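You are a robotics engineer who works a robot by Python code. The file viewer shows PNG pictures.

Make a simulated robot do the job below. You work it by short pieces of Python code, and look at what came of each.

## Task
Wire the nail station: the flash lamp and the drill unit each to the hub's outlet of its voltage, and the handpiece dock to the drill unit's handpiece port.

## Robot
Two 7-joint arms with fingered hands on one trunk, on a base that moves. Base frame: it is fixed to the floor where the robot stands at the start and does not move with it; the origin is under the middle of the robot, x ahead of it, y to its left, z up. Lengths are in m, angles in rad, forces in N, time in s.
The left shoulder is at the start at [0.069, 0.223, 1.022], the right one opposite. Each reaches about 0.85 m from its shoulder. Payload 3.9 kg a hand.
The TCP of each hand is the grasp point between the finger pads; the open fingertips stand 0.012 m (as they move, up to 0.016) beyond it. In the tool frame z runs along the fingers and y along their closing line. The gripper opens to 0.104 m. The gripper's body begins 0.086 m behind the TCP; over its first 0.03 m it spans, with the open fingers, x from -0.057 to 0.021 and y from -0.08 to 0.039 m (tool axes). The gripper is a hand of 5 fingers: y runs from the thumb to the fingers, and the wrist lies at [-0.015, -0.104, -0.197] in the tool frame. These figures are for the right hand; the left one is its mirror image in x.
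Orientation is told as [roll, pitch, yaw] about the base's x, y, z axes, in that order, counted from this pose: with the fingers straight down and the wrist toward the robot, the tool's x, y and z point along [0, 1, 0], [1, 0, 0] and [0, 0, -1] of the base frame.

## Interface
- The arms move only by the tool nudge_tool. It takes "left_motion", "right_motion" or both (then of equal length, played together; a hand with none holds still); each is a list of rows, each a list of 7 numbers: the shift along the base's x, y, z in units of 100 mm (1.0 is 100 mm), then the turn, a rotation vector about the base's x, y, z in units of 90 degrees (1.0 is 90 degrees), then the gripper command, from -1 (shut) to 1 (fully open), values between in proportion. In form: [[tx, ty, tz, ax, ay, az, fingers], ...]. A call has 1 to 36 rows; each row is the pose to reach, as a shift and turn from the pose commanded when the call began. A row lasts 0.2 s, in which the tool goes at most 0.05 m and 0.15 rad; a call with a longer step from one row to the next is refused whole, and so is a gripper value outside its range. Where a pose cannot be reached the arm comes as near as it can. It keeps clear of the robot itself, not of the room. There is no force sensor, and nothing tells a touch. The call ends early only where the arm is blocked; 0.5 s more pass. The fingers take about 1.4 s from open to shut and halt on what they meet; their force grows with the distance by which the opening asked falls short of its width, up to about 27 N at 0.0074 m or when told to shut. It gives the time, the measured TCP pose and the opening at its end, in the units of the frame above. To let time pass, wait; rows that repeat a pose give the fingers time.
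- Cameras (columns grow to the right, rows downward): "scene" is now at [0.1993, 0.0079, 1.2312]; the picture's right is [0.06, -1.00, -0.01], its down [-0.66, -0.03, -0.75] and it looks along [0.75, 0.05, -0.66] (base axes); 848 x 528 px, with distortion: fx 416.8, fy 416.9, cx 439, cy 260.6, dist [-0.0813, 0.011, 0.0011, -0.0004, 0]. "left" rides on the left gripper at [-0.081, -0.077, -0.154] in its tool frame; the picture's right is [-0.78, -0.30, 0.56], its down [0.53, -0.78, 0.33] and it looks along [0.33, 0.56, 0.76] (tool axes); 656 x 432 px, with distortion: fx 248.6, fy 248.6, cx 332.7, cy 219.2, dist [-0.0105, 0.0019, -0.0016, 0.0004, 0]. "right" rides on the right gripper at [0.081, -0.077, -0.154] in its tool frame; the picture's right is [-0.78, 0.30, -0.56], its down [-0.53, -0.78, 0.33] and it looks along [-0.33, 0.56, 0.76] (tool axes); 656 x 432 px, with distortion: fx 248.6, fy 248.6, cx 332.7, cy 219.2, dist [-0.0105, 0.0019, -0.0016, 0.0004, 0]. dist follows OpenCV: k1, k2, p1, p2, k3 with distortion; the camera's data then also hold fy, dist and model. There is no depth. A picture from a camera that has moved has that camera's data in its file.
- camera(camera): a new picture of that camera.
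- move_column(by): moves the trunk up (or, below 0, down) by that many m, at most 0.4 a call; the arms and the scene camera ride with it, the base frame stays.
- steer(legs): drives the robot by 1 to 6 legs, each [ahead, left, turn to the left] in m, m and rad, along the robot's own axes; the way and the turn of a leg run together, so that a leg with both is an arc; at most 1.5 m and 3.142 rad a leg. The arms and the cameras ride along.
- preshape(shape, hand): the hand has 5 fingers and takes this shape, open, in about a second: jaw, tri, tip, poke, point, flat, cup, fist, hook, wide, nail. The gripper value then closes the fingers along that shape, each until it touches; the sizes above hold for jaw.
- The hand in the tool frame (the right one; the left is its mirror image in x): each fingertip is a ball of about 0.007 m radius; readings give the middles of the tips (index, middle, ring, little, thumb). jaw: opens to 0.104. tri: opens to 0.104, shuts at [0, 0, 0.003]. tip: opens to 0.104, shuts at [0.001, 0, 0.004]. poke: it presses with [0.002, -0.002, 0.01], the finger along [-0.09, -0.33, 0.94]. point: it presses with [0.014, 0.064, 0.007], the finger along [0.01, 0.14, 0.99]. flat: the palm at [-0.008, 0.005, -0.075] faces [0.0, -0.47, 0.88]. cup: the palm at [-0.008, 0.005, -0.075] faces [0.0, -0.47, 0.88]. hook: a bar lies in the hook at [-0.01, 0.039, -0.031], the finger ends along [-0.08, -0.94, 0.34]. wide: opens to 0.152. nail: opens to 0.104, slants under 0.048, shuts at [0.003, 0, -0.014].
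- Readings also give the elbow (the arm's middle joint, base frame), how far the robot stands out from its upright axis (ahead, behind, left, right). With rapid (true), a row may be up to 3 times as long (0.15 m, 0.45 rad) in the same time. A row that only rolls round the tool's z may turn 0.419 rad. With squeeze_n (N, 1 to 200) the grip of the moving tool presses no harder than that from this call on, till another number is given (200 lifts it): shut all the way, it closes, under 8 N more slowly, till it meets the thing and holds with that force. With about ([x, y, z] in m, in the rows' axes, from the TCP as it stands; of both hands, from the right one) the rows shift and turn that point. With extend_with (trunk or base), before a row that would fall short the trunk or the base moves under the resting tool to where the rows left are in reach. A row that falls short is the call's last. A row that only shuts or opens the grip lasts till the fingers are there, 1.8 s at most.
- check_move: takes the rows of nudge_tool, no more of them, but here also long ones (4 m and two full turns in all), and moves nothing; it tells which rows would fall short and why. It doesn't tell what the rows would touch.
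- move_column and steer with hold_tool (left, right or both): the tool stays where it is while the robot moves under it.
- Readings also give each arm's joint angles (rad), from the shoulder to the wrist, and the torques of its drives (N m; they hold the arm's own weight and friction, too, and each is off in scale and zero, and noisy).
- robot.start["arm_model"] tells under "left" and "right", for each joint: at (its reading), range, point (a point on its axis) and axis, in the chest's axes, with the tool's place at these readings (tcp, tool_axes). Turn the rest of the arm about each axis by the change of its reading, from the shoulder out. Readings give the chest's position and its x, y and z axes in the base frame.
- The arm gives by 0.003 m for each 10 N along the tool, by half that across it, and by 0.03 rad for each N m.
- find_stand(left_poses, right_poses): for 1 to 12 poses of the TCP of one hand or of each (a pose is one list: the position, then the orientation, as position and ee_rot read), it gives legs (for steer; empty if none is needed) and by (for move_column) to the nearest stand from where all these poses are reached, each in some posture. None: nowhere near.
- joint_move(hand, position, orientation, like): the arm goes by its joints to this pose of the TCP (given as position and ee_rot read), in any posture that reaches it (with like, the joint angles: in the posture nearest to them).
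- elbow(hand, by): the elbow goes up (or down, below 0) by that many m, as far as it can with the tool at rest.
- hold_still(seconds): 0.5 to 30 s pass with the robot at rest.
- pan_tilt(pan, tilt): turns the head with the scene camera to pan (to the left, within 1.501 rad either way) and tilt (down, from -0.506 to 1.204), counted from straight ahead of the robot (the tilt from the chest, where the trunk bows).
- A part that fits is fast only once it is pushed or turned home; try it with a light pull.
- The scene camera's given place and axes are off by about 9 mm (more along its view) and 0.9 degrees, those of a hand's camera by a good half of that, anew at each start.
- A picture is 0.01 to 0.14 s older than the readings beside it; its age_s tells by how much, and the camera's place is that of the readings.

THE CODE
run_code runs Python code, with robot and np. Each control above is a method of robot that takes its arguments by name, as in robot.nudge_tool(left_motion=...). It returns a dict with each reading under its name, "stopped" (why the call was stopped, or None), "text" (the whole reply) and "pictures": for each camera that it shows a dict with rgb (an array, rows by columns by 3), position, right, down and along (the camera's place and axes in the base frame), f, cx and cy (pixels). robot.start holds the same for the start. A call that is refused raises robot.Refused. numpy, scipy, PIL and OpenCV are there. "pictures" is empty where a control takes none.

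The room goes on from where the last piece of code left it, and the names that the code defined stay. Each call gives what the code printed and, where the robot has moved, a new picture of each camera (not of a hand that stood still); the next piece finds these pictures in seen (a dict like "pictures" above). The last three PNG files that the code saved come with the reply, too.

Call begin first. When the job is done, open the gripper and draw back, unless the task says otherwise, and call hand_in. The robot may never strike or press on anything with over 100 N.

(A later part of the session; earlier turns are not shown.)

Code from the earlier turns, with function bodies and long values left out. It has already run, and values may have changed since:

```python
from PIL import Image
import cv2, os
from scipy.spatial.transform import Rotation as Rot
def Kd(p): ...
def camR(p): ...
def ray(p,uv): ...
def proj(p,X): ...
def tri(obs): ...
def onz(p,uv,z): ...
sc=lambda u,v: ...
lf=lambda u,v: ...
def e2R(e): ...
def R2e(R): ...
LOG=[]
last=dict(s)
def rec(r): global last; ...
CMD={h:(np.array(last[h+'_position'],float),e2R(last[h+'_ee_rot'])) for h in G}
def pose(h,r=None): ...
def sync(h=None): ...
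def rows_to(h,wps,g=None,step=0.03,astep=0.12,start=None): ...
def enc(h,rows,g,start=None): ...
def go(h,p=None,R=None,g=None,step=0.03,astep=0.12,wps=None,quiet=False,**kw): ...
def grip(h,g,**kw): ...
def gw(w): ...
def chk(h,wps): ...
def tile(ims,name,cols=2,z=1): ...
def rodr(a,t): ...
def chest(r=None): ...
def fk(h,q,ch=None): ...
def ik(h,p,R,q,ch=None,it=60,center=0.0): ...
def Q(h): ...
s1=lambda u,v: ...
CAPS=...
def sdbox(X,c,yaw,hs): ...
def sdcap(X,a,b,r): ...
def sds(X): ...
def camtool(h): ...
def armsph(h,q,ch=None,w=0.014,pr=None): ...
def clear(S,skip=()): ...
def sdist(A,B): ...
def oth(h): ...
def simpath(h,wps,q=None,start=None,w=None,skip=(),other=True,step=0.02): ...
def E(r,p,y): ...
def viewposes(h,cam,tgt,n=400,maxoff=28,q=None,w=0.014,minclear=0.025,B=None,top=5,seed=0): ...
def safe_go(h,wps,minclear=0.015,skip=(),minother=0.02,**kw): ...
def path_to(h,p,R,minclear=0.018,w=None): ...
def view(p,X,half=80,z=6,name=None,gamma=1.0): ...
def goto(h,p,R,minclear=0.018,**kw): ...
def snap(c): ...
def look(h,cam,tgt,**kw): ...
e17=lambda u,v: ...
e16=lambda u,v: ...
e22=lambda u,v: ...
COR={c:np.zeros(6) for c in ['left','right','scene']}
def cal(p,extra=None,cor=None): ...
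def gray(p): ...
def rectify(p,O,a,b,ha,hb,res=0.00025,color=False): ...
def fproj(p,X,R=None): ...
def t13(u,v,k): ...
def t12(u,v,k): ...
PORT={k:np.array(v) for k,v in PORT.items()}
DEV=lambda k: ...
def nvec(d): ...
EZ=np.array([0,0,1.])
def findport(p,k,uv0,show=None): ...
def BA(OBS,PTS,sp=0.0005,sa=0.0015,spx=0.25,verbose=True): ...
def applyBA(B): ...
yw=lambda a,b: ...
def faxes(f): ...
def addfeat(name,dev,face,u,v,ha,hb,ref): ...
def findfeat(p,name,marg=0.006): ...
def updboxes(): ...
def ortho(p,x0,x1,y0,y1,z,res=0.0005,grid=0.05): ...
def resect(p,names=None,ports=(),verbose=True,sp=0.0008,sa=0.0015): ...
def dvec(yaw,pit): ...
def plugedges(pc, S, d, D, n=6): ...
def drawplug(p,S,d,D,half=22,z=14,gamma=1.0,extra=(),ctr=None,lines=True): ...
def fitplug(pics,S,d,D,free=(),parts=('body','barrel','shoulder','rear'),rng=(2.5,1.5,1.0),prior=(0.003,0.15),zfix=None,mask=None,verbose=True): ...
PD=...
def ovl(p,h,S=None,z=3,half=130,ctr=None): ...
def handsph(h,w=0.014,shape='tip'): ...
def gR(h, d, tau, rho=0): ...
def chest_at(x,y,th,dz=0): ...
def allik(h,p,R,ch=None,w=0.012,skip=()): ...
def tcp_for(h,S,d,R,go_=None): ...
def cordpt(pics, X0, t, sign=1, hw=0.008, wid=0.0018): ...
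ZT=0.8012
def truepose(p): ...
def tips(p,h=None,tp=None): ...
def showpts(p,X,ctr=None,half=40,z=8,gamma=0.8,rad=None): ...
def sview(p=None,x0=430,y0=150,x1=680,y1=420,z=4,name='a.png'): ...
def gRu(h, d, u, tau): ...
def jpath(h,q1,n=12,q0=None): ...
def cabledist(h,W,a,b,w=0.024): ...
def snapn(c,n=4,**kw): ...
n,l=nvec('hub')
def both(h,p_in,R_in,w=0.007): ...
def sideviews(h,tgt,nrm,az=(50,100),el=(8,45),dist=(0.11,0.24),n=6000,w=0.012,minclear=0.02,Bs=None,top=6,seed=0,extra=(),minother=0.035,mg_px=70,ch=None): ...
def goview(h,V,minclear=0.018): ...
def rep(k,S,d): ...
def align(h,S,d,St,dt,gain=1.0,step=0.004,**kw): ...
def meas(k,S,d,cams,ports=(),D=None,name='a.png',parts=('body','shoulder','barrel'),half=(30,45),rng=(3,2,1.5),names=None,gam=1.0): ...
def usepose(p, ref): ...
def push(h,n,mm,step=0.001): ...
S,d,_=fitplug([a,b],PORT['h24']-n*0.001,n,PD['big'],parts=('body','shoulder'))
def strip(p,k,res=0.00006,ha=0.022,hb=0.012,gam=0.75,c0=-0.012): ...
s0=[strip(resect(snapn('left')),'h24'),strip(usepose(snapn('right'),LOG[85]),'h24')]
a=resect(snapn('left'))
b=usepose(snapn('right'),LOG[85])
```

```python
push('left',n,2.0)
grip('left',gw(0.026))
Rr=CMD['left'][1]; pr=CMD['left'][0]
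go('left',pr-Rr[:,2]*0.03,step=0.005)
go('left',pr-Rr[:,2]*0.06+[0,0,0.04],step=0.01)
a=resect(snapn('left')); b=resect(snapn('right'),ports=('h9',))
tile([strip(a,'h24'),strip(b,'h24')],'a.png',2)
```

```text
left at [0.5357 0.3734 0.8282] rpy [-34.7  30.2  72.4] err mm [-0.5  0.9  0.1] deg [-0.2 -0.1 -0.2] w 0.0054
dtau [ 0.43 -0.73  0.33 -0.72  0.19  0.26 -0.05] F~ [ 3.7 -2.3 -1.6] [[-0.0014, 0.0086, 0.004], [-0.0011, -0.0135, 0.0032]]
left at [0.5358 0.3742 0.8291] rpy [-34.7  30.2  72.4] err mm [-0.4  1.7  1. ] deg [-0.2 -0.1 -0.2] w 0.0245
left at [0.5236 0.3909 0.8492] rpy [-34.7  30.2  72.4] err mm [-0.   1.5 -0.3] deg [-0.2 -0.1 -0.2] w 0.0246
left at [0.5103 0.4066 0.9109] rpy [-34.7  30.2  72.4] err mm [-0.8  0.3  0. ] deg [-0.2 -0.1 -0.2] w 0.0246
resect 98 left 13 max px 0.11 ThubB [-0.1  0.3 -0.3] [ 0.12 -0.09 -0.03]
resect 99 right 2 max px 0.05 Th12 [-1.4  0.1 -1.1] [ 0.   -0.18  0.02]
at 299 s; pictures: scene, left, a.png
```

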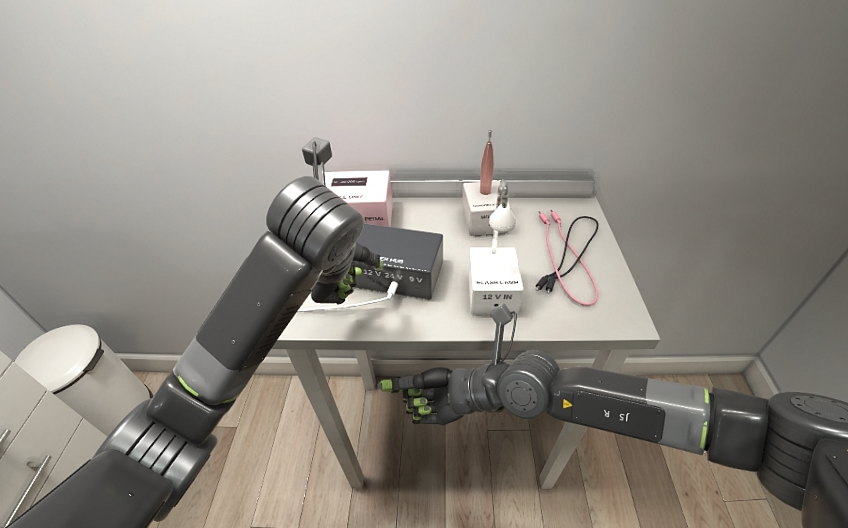

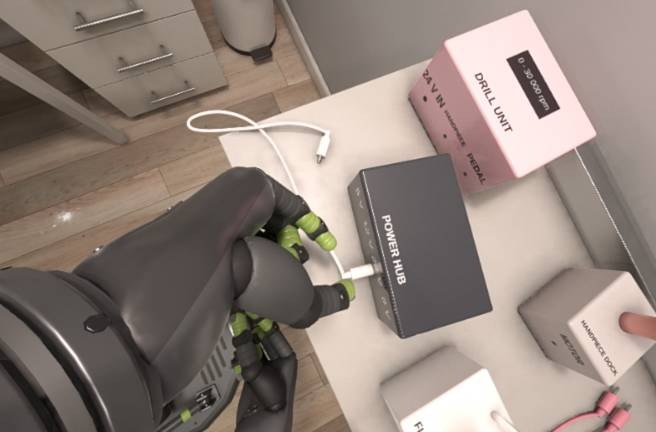

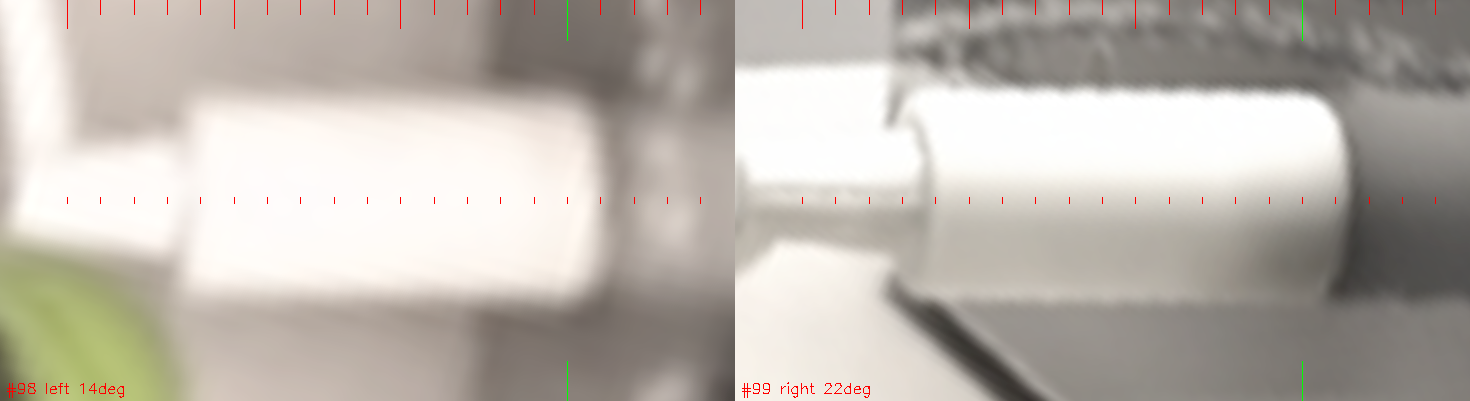

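```python
CAPS['plug_h24']=(PORT['h24'],PORT['h24']-n*0.028,0.006)
def jgo(h,p,R,seed=None,minclear=0.02,lifts=(0,0.05,0.1),**kw):
    q,e=ik(h,np.array(p,float),R,Q(h) if seed is None else seed,center=0.05)
    for dz in lifts:
        W=jpath(h,q,14); W[-1]=(np.array(p,float),R); W=[(w[0]+EZ*dz*np.sin(np.pi*(i+1)/14),w[1]) for i,w in enumerate(W)]
        r=simpath(h,W); t=chk(h,W)
        if r['err']<0.003 and r['clear'][0]>=minclear and r['other']>0.025 and t.startswith('every row'): return go(h,wps=W,**kw)
        print(r,t[:150])
    print('NOT MOVED')
safe_go('right',[(CMD['right'][0]+[-0.03,-0.10,0.05],None)])
jgo('right',[0.42,0.05,1.08],E(0,-20,20),seed=[2.0,0.7,-1.6,2.0,-2.0,0.94,-2.1])
safe_go('left',[(np.array([0.48,0.50,1.0]),None)])
jgo('left',[0.42,0.62,1.10],E(0,-20,10),seed=[1.2,0.85,-0.8,1.9,0.9,-1.6,0.5])
print(Q('left'),Q('right'))
```

```text
right at [0.3662 0.2913 0.8161] rpy [91.1 68.6 -5.3] err mm [ 1.2 -2.8 -0.5] deg [-0.1  0.2 -0.1] w 0.0102
right at [0.4209 0.0457 1.0801] rpy [ -0.1 -20.2  19.9] err mm [ 0.9 -4.3  0.1] deg [ 0.  -0.2 -0.1] w 0.0102
left at [0.4809 0.4984 1.0004] rpy [-34.2  30.1  72.8] err mm [ 0.9 -1.6  0.4] deg [0.1 0.3 0. ] w 0.0246
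left at [0.4212 0.6191 1.1015] rpy [  0.2 -20.2  10.1] err mm [ 1.2 -0.9  1.5] deg [ 0.2 -0.1  0.2] w 0.0246
[ 1.559  1.227 -0.953  2.382  0.934 -1.756  1.234] [ 1.592  1.248 -1.178  1.976 -1.712  0.923 -2.843]
at 311 s; pictures: scene, right, left
```

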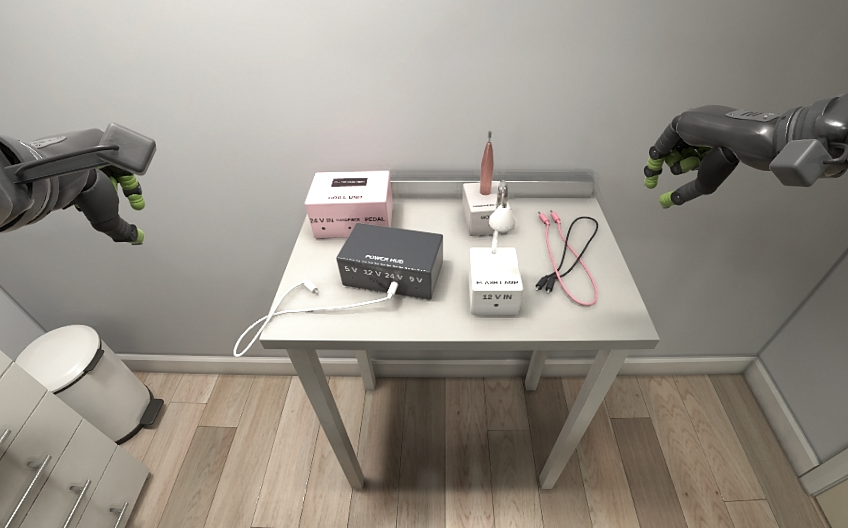

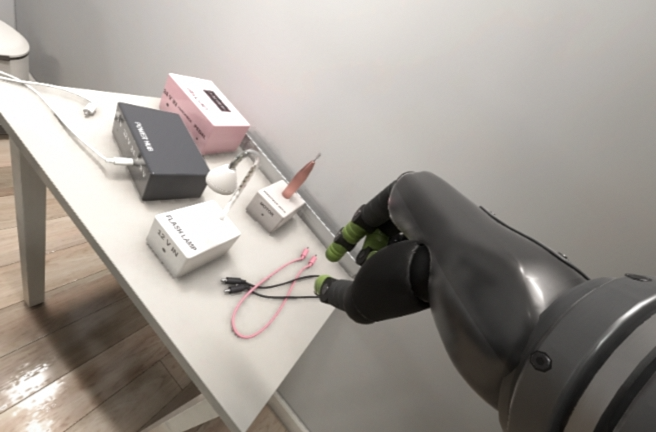

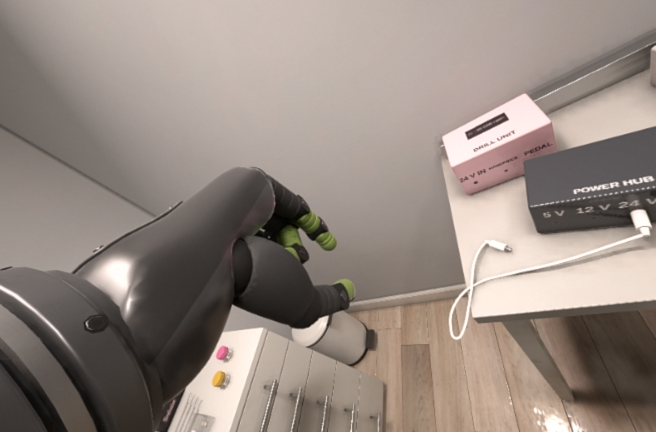

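```python
ids=[]
dB=dvec(np.radians(145),0)
for p_,R_ in [([0.55,0.08,0.90],E(0,0,20)),([0.55,0.09,0.86],gR('right',dB,28,0))]:
    if goto('right',p_,R_): p=resect(snapn('right')); ids.append(p['id']); print(Q('right'))
c=resect(snapn('scene'))
tile([ortho(LOG[i],0.49,0.61,0.04,0.16,ZT+0.006,0.00017,0.02) for i in ids]+[ortho(c,0.44,0.76,-0.1,0.22,ZT+0.004,0.00046,0.05)],'a.png',2)
```

```text
right at [0.5503 0.0796 0.898 ] rpy [-0.2 -0.1 19.8] err mm [ 0.3 -0.4 -2. ] deg [-0.1 -0.2 -0.2] w 0.0102
resect 100 right 6 max px 0.27 TlD [ 0.9 -0.9 -0.2] [-0.08 -0.1   0.08]
[ 1.688  0.696 -1.772  1.297 -1.574  0.77  -3.007]
no path {'q': array([ 0.8205,  0.7311, -0.5601,  1.1392, -1.5612,  1.4371, -3.002 ]), 'err': np.float64(0.3507), 'clear': (0.0417, 'lamp', 14, 42), 'other': 0.306}
resect 101 scene 13 max px 0.15 TdrD [ 0.2 -0.3  0. ] [ 0.02 -0.   -0.02]
at 315 s; pictures: scene, right, a.png
```

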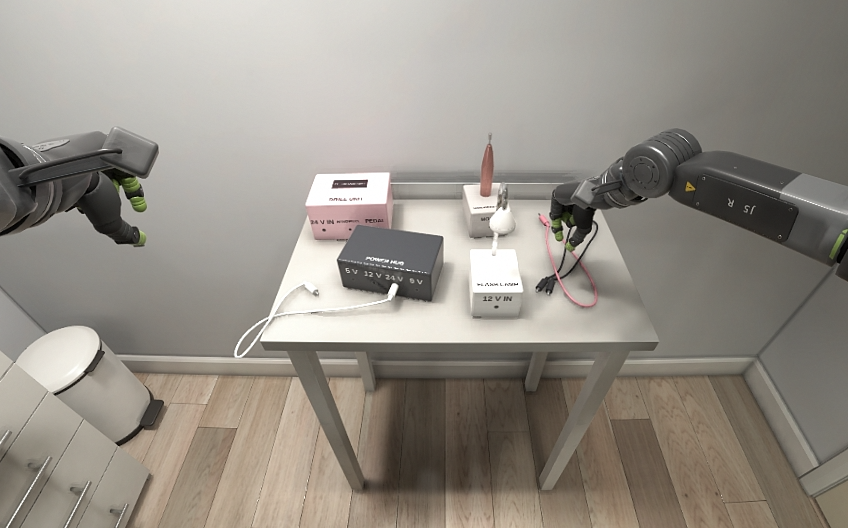

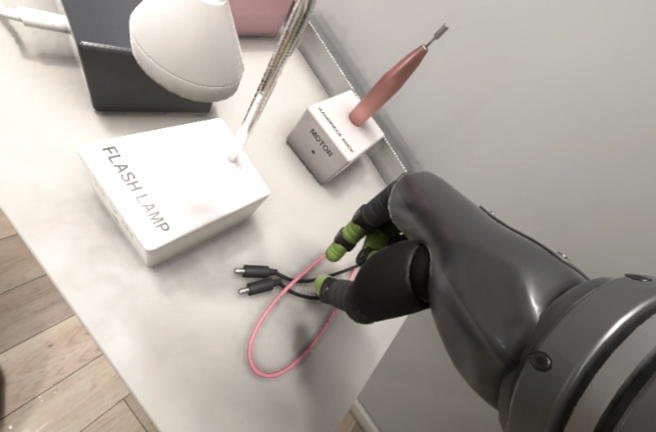

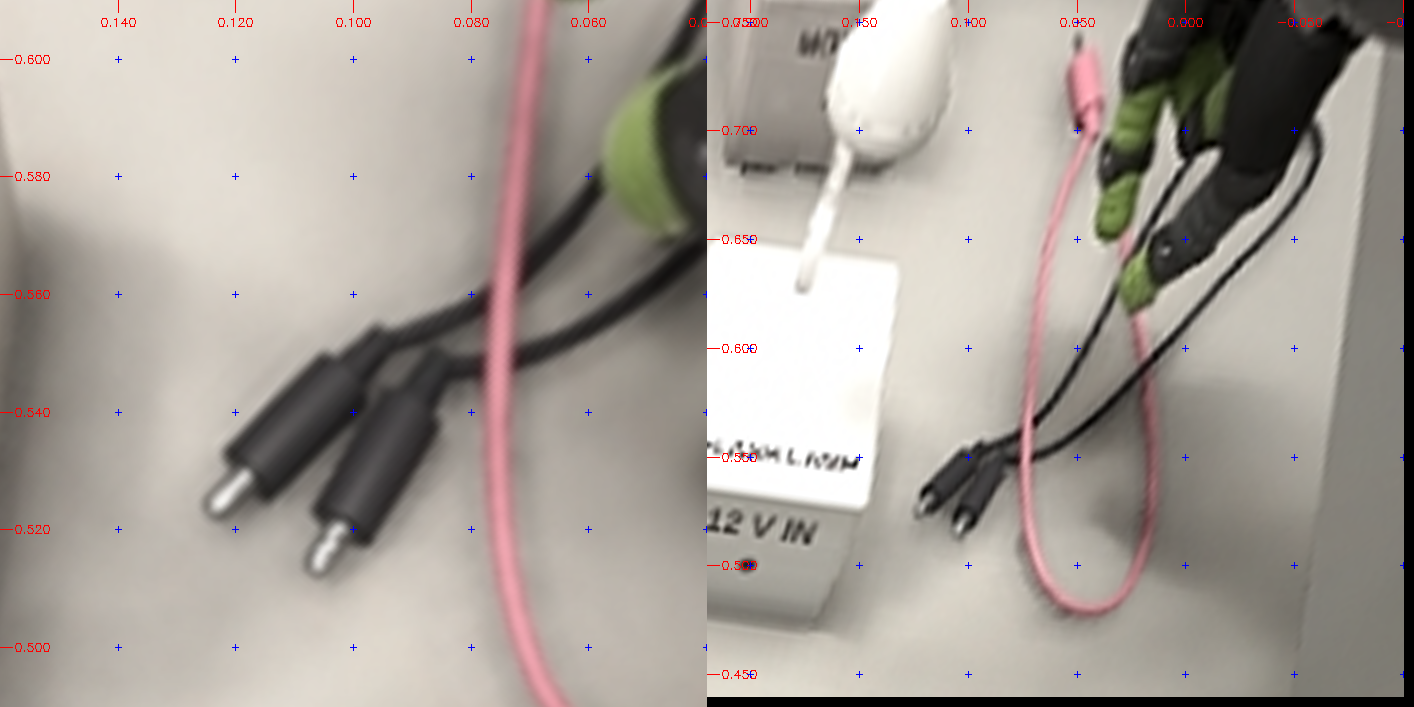

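```python
def drive(x,y,th=None,**kw):
    bx,by,bt=last['robot x, y, heading']; dx,dy=x-bx,y-by
    legs=[[float(dx*np.cos(bt)+dy*np.sin(bt)),float(-dx*np.sin(bt)+dy*np.cos(bt)),0.0]]
    if th is not None and abs(th-bt)>0.01: legs.append([0,0,float(th-bt)])
    r=rec(robot.steer(legs=legs,**kw)); sync(); print('base',r['robot x, y, heading'],r['stands out']); return r
goto('right',[0.45,0.08,1.10],E(0,-15,5))
drive(0.03,0.17)
dB=dvec(np.radians(149),0)
for tau in (0,25):
    print(tau,allik('right',np.array([0.52,0.10,0.81]),gR('right',dB,tau,0))[::2])
print(Q('right'))
```

```text
right at [0.4503 0.0789 1.0994] rpy [  0.2 -14.8   5. ] err mm [ 0.3 -1.1 -0.6] deg [0.2 0.2 0. ] w 0.0102
base [0.0266, 0.1754, -0.15] [0.581, 0.392, 0.597, 0.564]
0 [(np.float64(0.87), (-0.0027, 'table', 15), array([ 1.17,  0.46, -1.3 ,  1.57,  1.25, -0.97, -0.17])), (np.float64(0.77), (-0.0027, 'table', 15), array([ 0.95,  0.37, -0.97,  1.57,  1.08, -1.19, -0.27])), (np.float64(0.1), (-0.0027, 'table', 15), array([ 1.93,  0.22, -2.46,  1.57, -0.65,  0.17,  2.53]))]
25 [(np.float64(0.74), (-0.0019, 'table', 15), array([ 1.09,  0.34, -1.08,  1.18,  1.65, -1.22, -0.44])), (np.float64(0.69), (-0.0019, 'table', 15), array([ 1.02,  0.29, -0.92,  1.18,  1.52, -1.31, -0.43])), (np.float64(0.3), (-0.0019, 'table', 15), array([ 1.13,  0.36, -1.16,  1.18, -1.42,  1.17,  2.7 ]))]
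[ 2.053  1.035 -1.67   1.929 -1.883  1.038 -2.349]
at 320 s; pictures: scene, right, left
```

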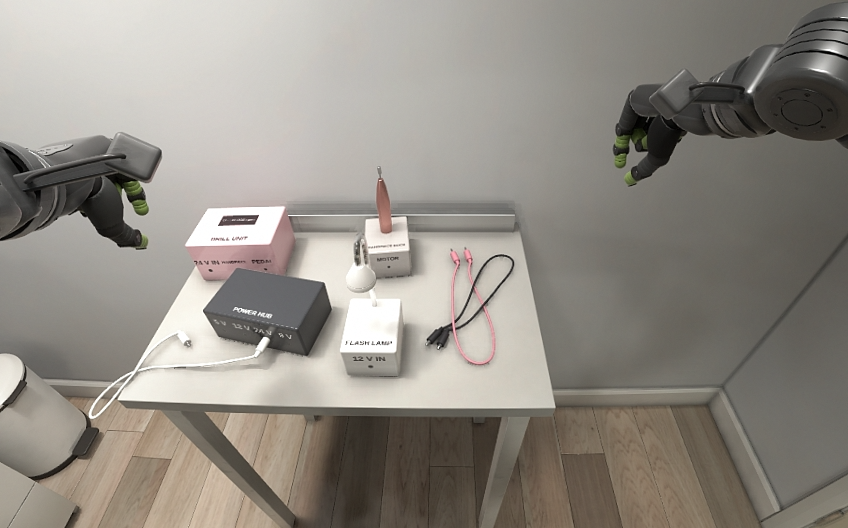

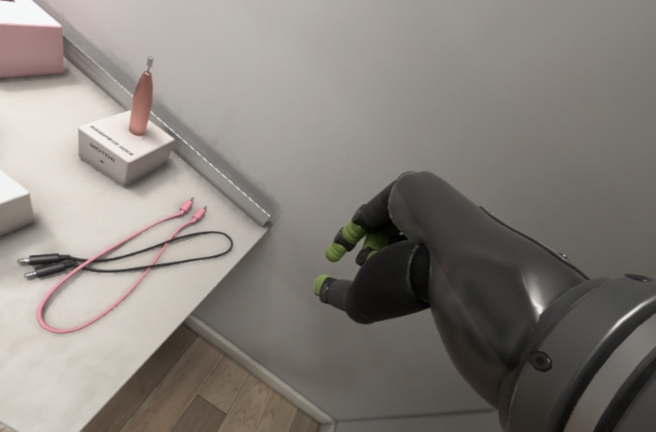

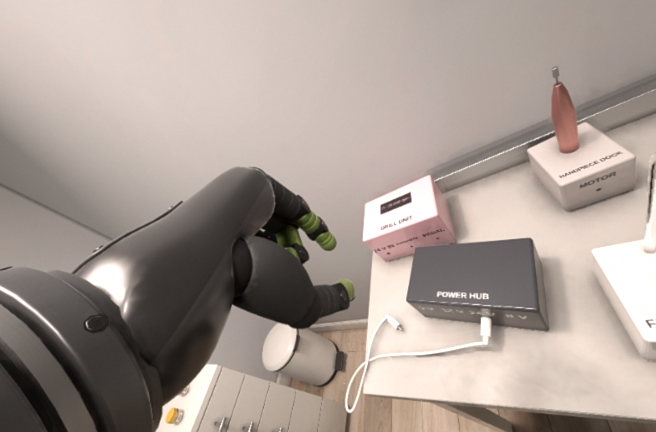

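```python
def jsim(h,q1,w=0.02):
    q0=Q(h); B=armsph(oth(h),Q(oth(h))); c=(9,); od=9; zs=[]
    for t in np.linspace(0,1,30):
        S=armsph(h,q0+(np.array(q1)-q0)*t,w=w); c=min(c,clear(S)); od=min(od,sdist(S,B)); zs.append(S[12,:3])
    zs=np.array(zs); return c,round(od,3),zs.min(0),zs.max(0)
def jmove(h,p,R,seed,minclear=0.04):
    p=np.array(p,float); q,e=ik(h,p,R,seed,center=0.05); js=jsim(h,q); print(q,round(e,4),js)
    if e>0.002 or js[0][0]<minclear or js[1]<0.04: print('NOT MOVED'); return
    r=rec(robot.joint_move(hand=h,position=[float(x) for x in p],orientation=[float(x) for x in R2e(R)],like=[float(x) for x in q]))
    CMD[h]=(p,R); print(Q(h),(pose(h)[0]-p)*1e3); return r
jmove('right',[0.50,-0.15,1.05],gR('right',dB,0,0),[1.2,0.8,-1.2,1.7,1.3,-1.0,-0.3])
```

```text
[ 1.5472  0.9331 -1.0723  1.5042  1.8486 -1.4546 -0.5794] 0.0 ((0.0925, 'wall', 15), 0.279, array([ 0.491 , -0.2683,  1.047 ]), array([0.6517, 0.0222, 1.3889]))
[ 1.501  0.925 -1.004  1.511  1.817 -1.484 -0.574] [ 1.7 -0.9 -1.4]
at 325 s; pictures: scene, right
```

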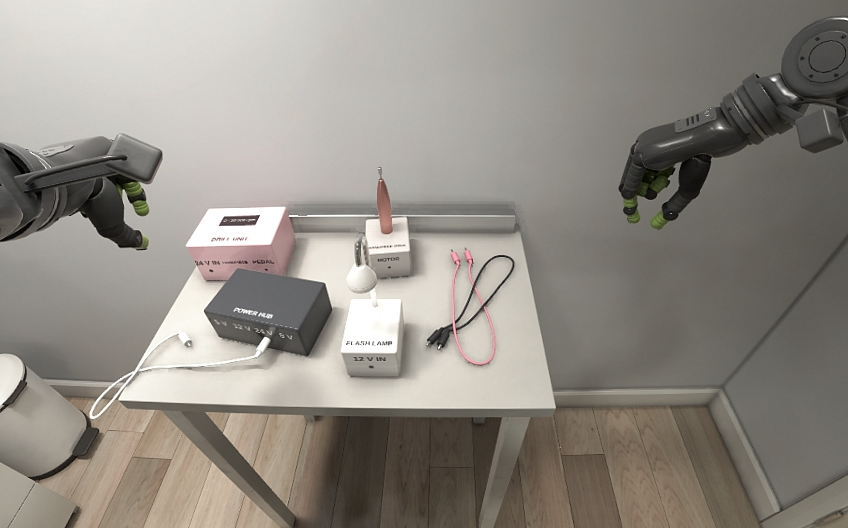

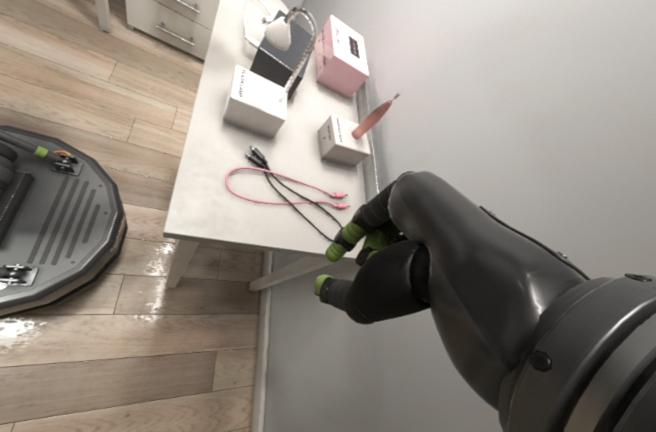

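```python
ZP=0.8068
Rb=gR('right',dB,10,0)
goto('right',[0.514,0.105,0.842],Rb)
a=resect(snapn('right'),ports=('lamp',))
Sb2,db2,_=fitplug([a,LOG[100]],[0.5205,0.1017,ZP],dB,PD['big'],parts=('body','shoulder','rear'),rng=(3,2,1.5))
Sb1,db1,_=fitplug([a,LOG[100]],[0.529,0.1178,ZP],dvec(np.radians(135),0),PD['big'],parts=('body','shoulder','rear'),rng=(3,2,1.5))
print(truepose(a)[0]-CMD['right'][0])
tile([drawplug(p,S_,d_,PD['big'],30,9,gamma=0.7) for S_,d_ in((Sb2,db2),(Sb1,db1)) for p in (a,LOG[100])],'a.png',2)
```

```text
right at [0.5141 0.1045 0.8433] rpy [ 9.9  0.2 58.8] err mm [ 0.1 -0.5  1.3] deg [-0.3 -0.  -0.2] w 0.0102
resect 102 right 8 max px 0.57 TlD [ 0.8 -1.   0.7] [-0.03  0.05  0.01]
plug S [0.5196 0.1022 0.8136] yaw/pitch [150.7  15.7] {} n [13, 37] med 0.54
plug S [0.5297 0.1185 0.8034] yaw/pitch [132.9 -10.8] {} n [23, 38] med 0.49
[-0.0002  0.0017  0.0009]
at 328 s; pictures: scene, right, a.png
```

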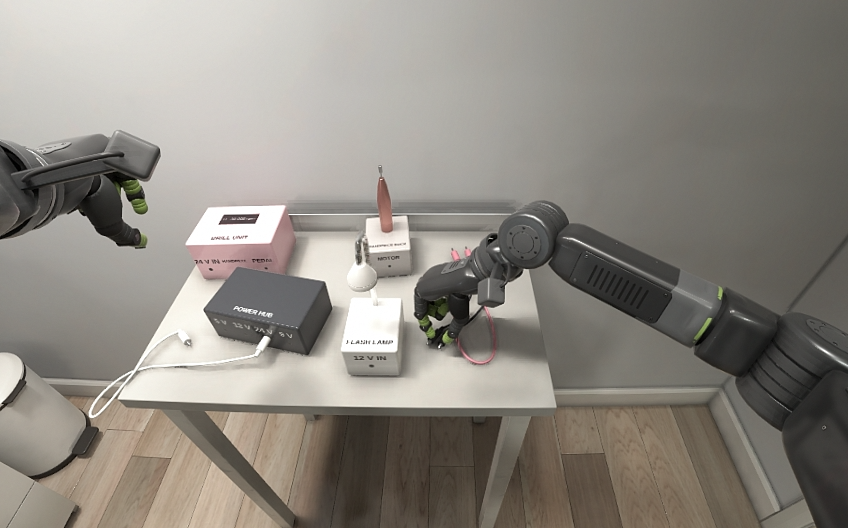

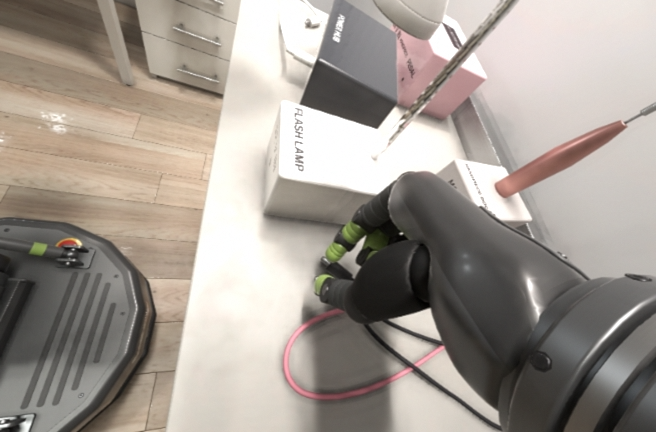

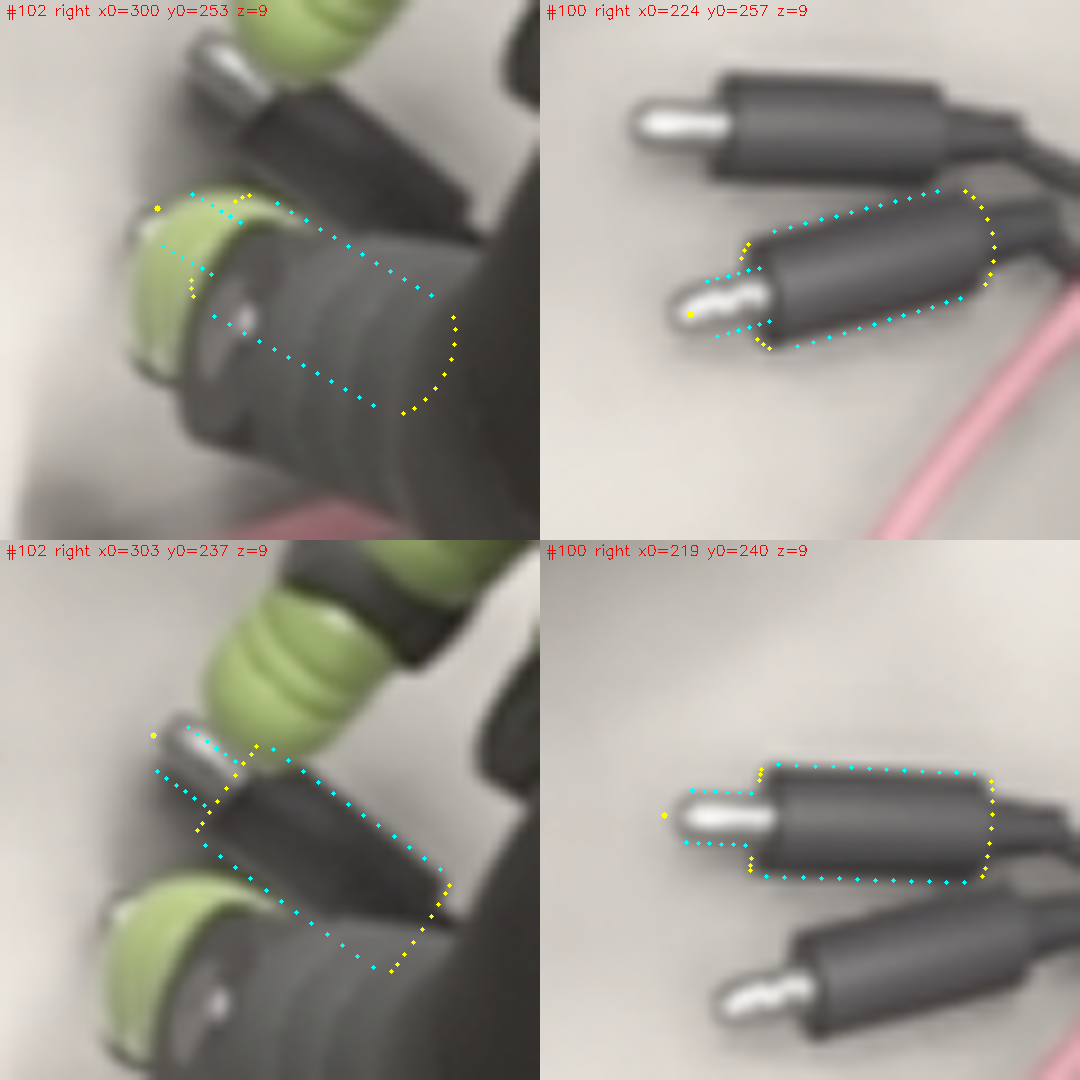

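```python
Sb2,db2,_=fitplug([LOG[100]],[0.5205,0.1017,ZP],dB,PD['big'],parts=('body','shoulder','rear'),zfix=ZP)
Sb1,db1,_=fitplug([LOG[100]],[0.529,0.1178,ZP],dvec(np.radians(135),0),PD['big'],parts=('body','shoulder','rear'),zfix=ZP)
lb=np.cross(db2,EZ)  # toward the index
c2=Sb2+db2*0.0068; gapc=(Sb1+db1*0.005-c2)@lb; print('barrel spacing',gapc,lb)
grip('right',gw(0.0105)); F=np.array(last['right_fingertips']); print(F[[0,4]])
idx=c2+lb*(gapc/2+0.0005); idx[2]=ZT+0.0078
offR=CMD['right'][0]-truepose(a)[0]
pb=idx-Rb@F[0]
go('right',wps=[(pb+offR+[0,0,0.025],Rb),(pb+offR+[0,0,0.008],Rb)],step=0.008)
a=resect(snapn('right'),ports=('lamp',)); print((truepose(a)[0]-pb)*1e3,tips(a))
c=resect(snapn('scene'))
X=np.vstack([tips(a),c2,Sb1+db1*0.005]); tile([showpts(p,X,rad=[.007,.007,0,0],half=30,z=10) for p in (a,c)],'a.png')
```

```text
plug S [0.5206 0.102  0.8068] yaw/pitch [149.    0.1] {} n [33] med 0.29
plug S [0.5292 0.118  0.8068] yaw/pitch [135.    0.1] {} n [34] med 0.37
barrel spacing 0.01935450960435433 [ 0.5147  0.8573 -0.    ]
right at [0.5141 0.1047 0.843 ] rpy [ 9.9  0.2 58.8] err mm [ 0.1 -0.3  1. ] deg [-0.3 -0.  -0.2] w 0.0098
[[ 0.0008  0.0126  0.0045]
 [ 0.0009 -0.0135  0.0034]]
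right at [0.5149 0.1012 0.8207] rpy [10.   0.2 58.8] err mm [-0.2  0.2  0.3] deg [-0.2  0.1 -0.2] w 0.0094
resect 103 right 9 max px 0.89 TlC [ 1.2 -0.4 -0.5] [0.02 0.05 0.04]
[-0.5842 -0.4735  7.3393] [[0.5195 0.1138 0.8163]
 [0.5062 0.0908 0.8176]]
resect 104 scene 20 max px 0.2 TdrD [-0.4  0.5 -0.6] [0.04 0.01 0.02]
at 330 s; pictures: scene, right, a.png
```

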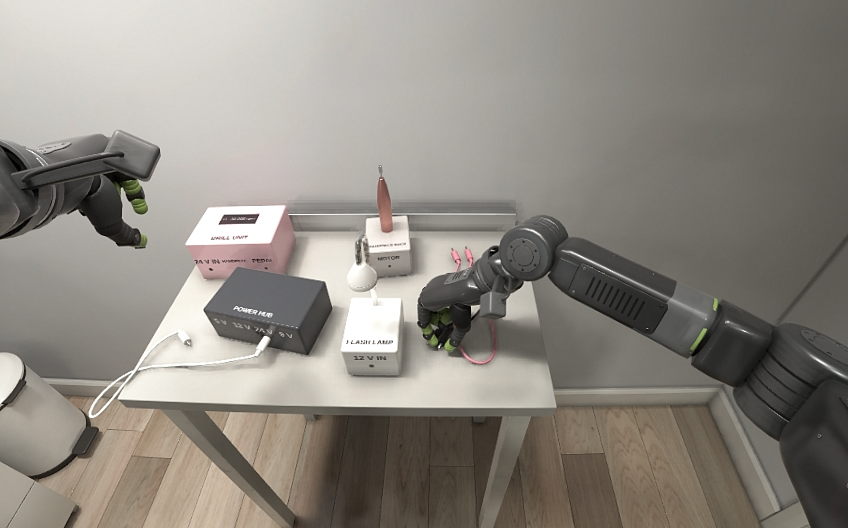

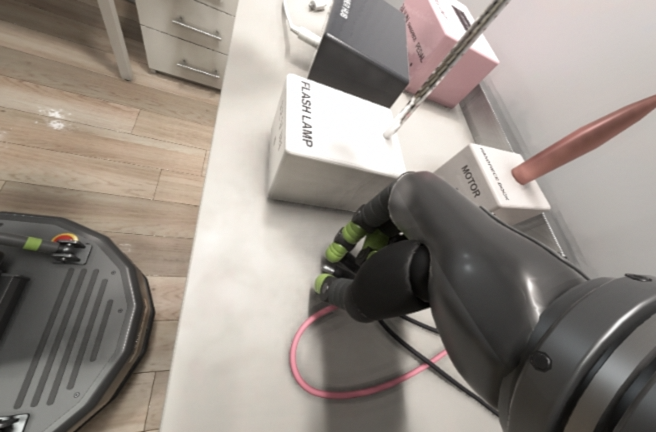

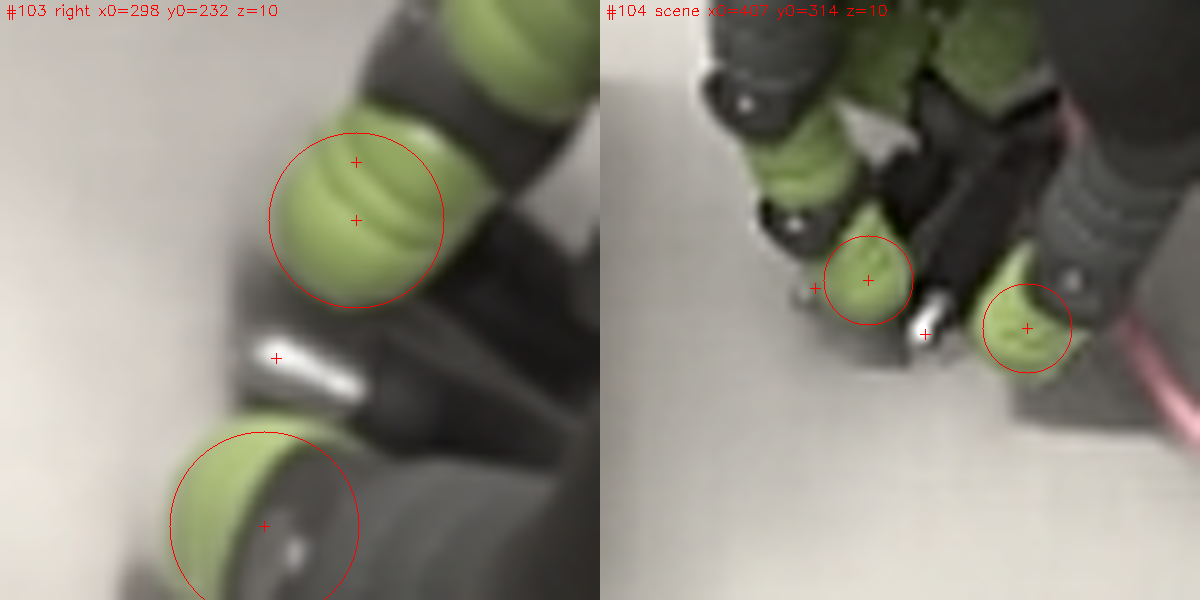

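```python
go('right',CMD['right'][0]+[0.0005,0.0003,-0.0073],step=0.003)
grip('right',-1,squeeze_n=6); print(last['right_fingertips'])
a0=snap('right'); c0=snap('scene')
p_=CMD['right'][0]
go('right',wps=[(p_+[-0.004,0.001,0.002],None),(p_+[-0.038,0.006,0.002],None)],step=0.004)
a=snap('right'); c=snap('scene'); print(last['right_fingertips'])
tile([showpts(p,tips(a_),half=45,z=7) for p,a_ in ((a0,a0),(c0,a0),(a,a),(c,a))],'a.png')
```

```text
right at [0.5154 0.1021 0.813 ] rpy [ 9.9  0.2 58.9] err mm [-0.2  0.8 -0.1] deg [-0.3 -0.  -0.1] w 0.0094
right at [0.5153 0.1021 0.8131] rpy [ 9.9  0.3 58.8] err mm [-0.3  0.8  0. ] deg [-0.3  0.  -0.2] w 0.0019
[[0.0019, 0.0042, 0.0037], [-0.0089, -0.0025, -0.0505], [-0.0245, -0.0071, -0.0584], [-0.0357, -0.0081, -0.0642], [0.0008, -0.0051, 0.0017]]
right at [0.4777 0.1076 0.8137] rpy [ 9.9  0.3 58.8] err mm [ 0.1  0.3 -1.4] deg [-0.3  0.  -0.2] w 0.0
[[0.0021, 0.0023, 0.0038], [-0.0078, -0.0032, -0.0578], [-0.0259, -0.004, -0.0648], [-0.0364, -0.0072, -0.0704], [0.0001, -0.004, 0.001]]
at 335 s; pictures: scene, right, a.png
```

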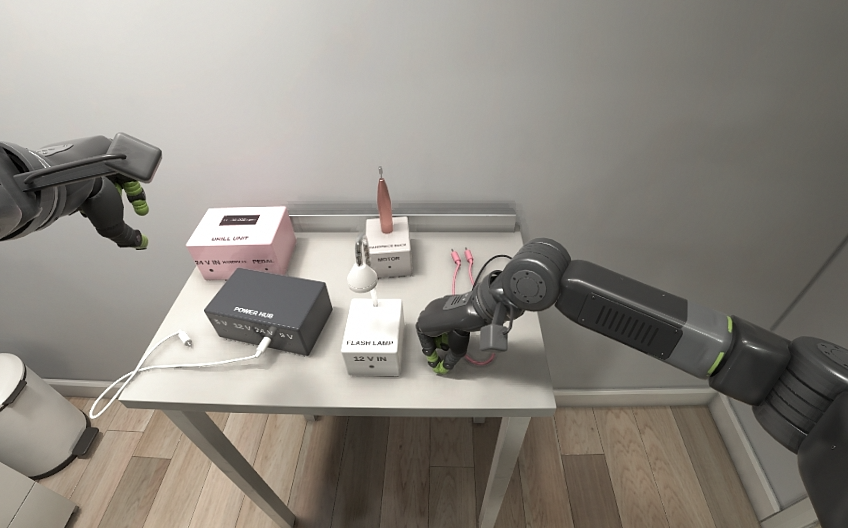

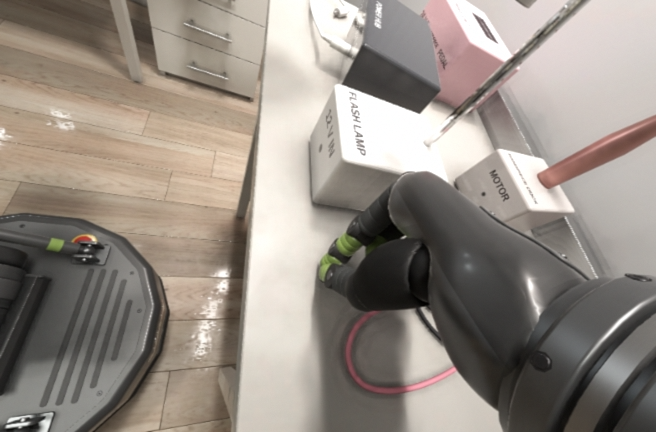

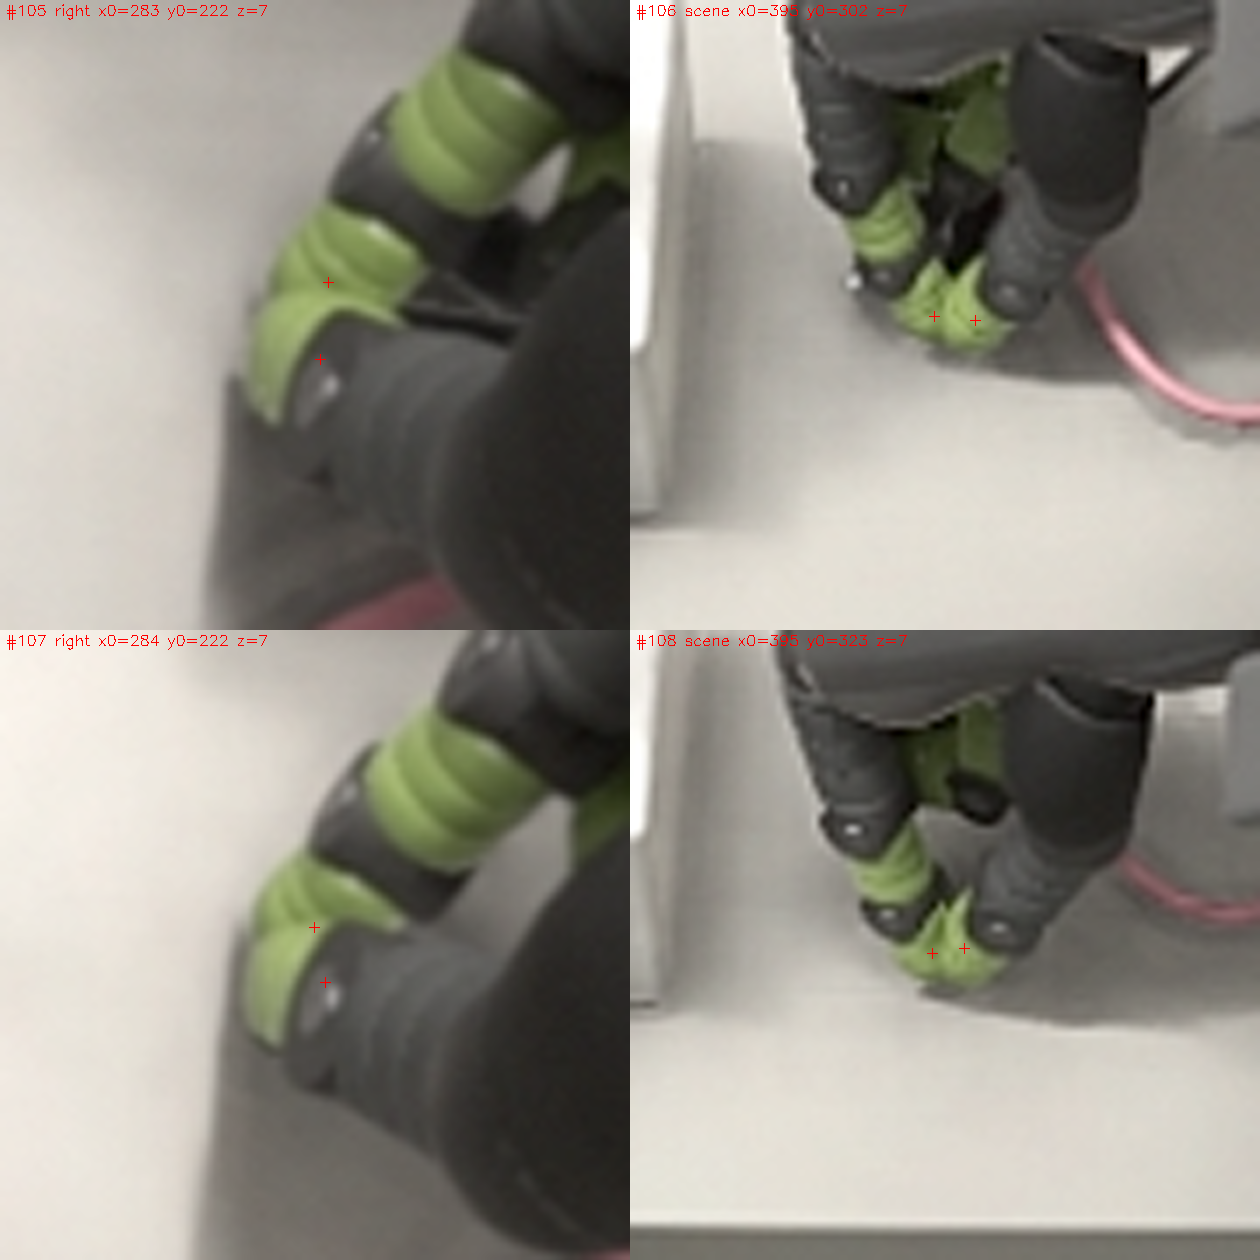

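```python
grip('right',gw(0.02))
go('right',CMD['right'][0]+[0,0,0.03],step=0.01)
goto('right',[0.55,0.06,0.88],E(0,0,30))
a=resect(snapn('right'),ports=('lamp',))
Image.fromarray(ortho(a,0.46,0.62,0.02,0.18,ZP,0.00017,0.02)).save('a.png')
```

```text
right at [0.4779 0.1074 0.8134] rpy [ 9.9  0.3 58.8] err mm [ 0.3  0.1 -1.7] deg [-0.3  0.  -0.2] w 0.0212
right at [0.4766 0.1065 0.8451] rpy [ 9.9  0.3 58.8] err mm [-1.  -0.8  0. ] deg [-0.3  0.  -0.2] w 0.0209
right at [0.5499 0.059  0.8814] rpy [ 0.2 -0.1 30. ] err mm [-0.1 -1.   1.4] deg [0.3 0.  0. ] w 0.0209
resect 109 right 6 max px 0.37 TlC [ 0.9 -0.4 -0.8] [-0.   -0.16  0.05]
at 339 s; pictures: scene, right, a.png
```

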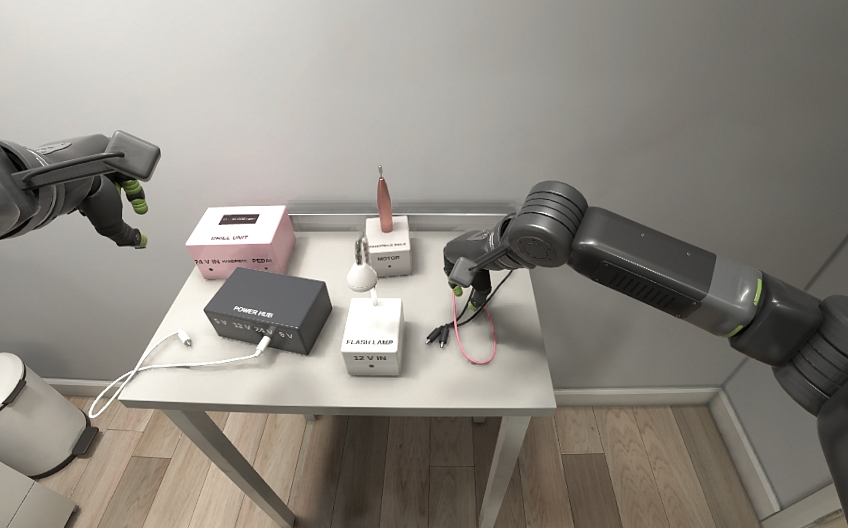

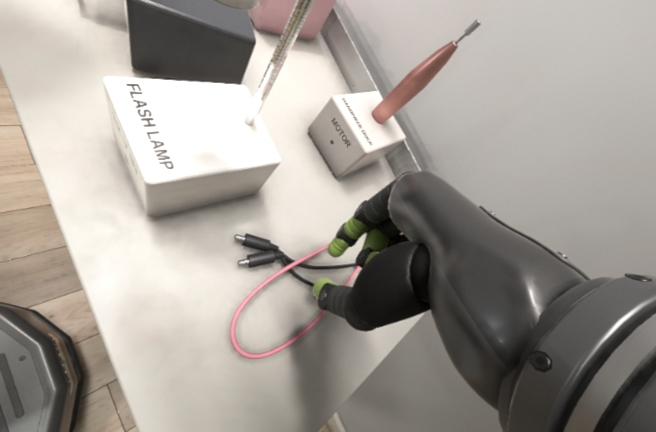

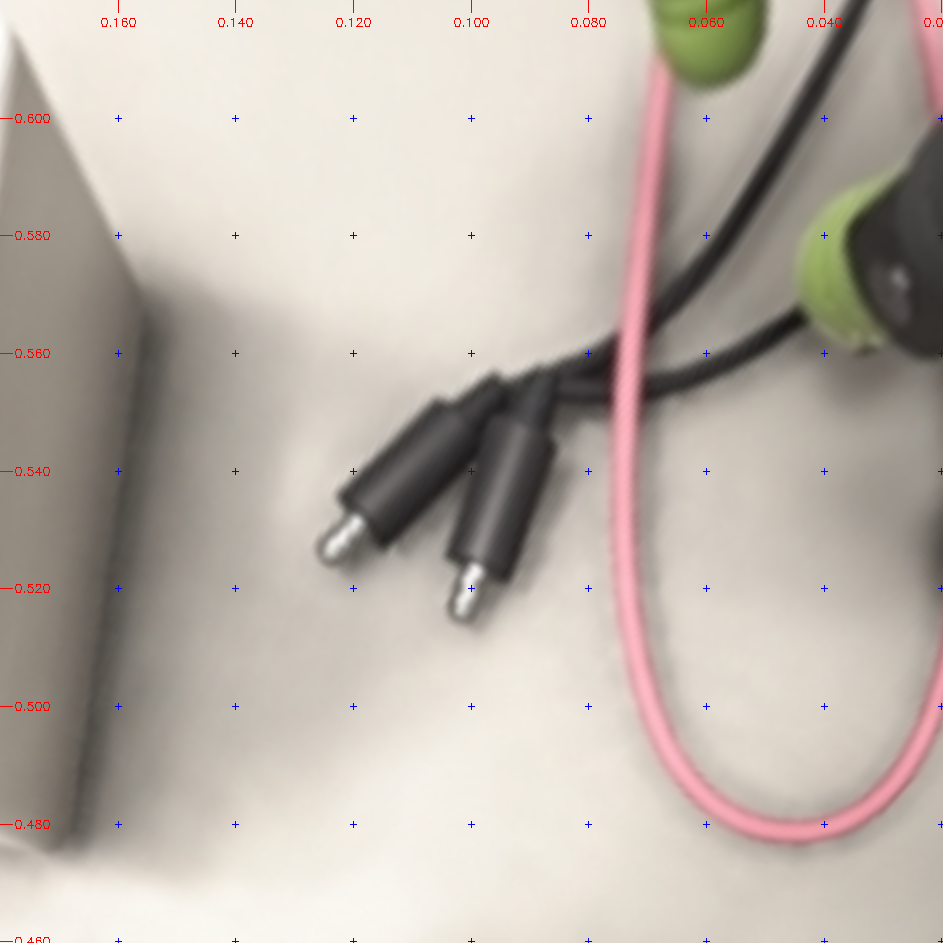

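```python
Sb2,db2,_=fitplug([a],[0.524,0.099,ZP],dvec(np.radians(162),0),PD['big'],parts=('body','shoulder','rear'),zfix=ZP)
Sb1,db1,_=fitplug([a],[0.532,0.1175,ZP],dvec(np.radians(133),0),PD['big'],parts=('body','shoulder','rear'),zfix=ZP)
TAU=28
Rb=gR('right',db1,TAU,0); lb=np.cross(db1,EZ)
grip('right',gw(0.011)); F=np.array(last['right_fingertips']); print(F[[0,4]])
mid=Sb1+db1*0.008; mid[2]=ZT+0.0088
pb=mid-Rb@((F[0]+F[4])/2); print('thumb',pb+Rb@F[4],'B2 barrel',Sb2+db2*0.005)
S_=handsph('right',0.044); S_=np.c_[S_[:,:3]@Rb.T+pb,S_[:,3]]; print(clear(S_,skip=('table',)),clear(np.delete(S_,[12,15],0)))
goto('right',pb+[0,0,0.02],Rb,minclear=0.012)
a=resect(snapn('right'),ports=('lamp',)); offR=CMD['right'][0]-truepose(a)[0]; print(offR*1e3,Q('right'))
```

```text
plug S [0.5238 0.0988 0.8068] yaw/pitch [160.9   0. ] {} n [35] med 0.33
plug S [0.5313 0.1187 0.8068] yaw/pitch [134.3   0. ] {} n [33] med 0.34
right at [0.5501 0.0591 0.8811] rpy [ 0.1 -0.2 30.1] err mm [ 0.1 -0.9  1.1] deg [ 0.1 -0.1  0.1] w 0.0096
[[ 0.0008  0.0118  0.0039]
 [ 0.0002 -0.013   0.003 ]]
thumb [0.5172 0.1154 0.8103] B2 barrel [0.5191 0.1004 0.8068]
(0.0039, 'lamp', 14) (0.0039, 'lamp', 13)
no path {'q': array([ 1.1392,  0.403 , -1.18  ,  1.3366,  1.6122, -1.0155, -0.0641]), 'err': np.float64(0.0), 'clear': (0.0098, 'lamp', 13, 43), 'other': 0.154}
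resect 110 right 6 max px 0.36 TlC [ 0.9 -0.4 -0.6] [ 0.01 -0.15  0.03]
[ 1.4579 -0.1114 -1.0093] [ 1.302  0.541 -1.293  1.709  1.009 -1.117  0.487]
at 340 s; pictures: scene, right
```

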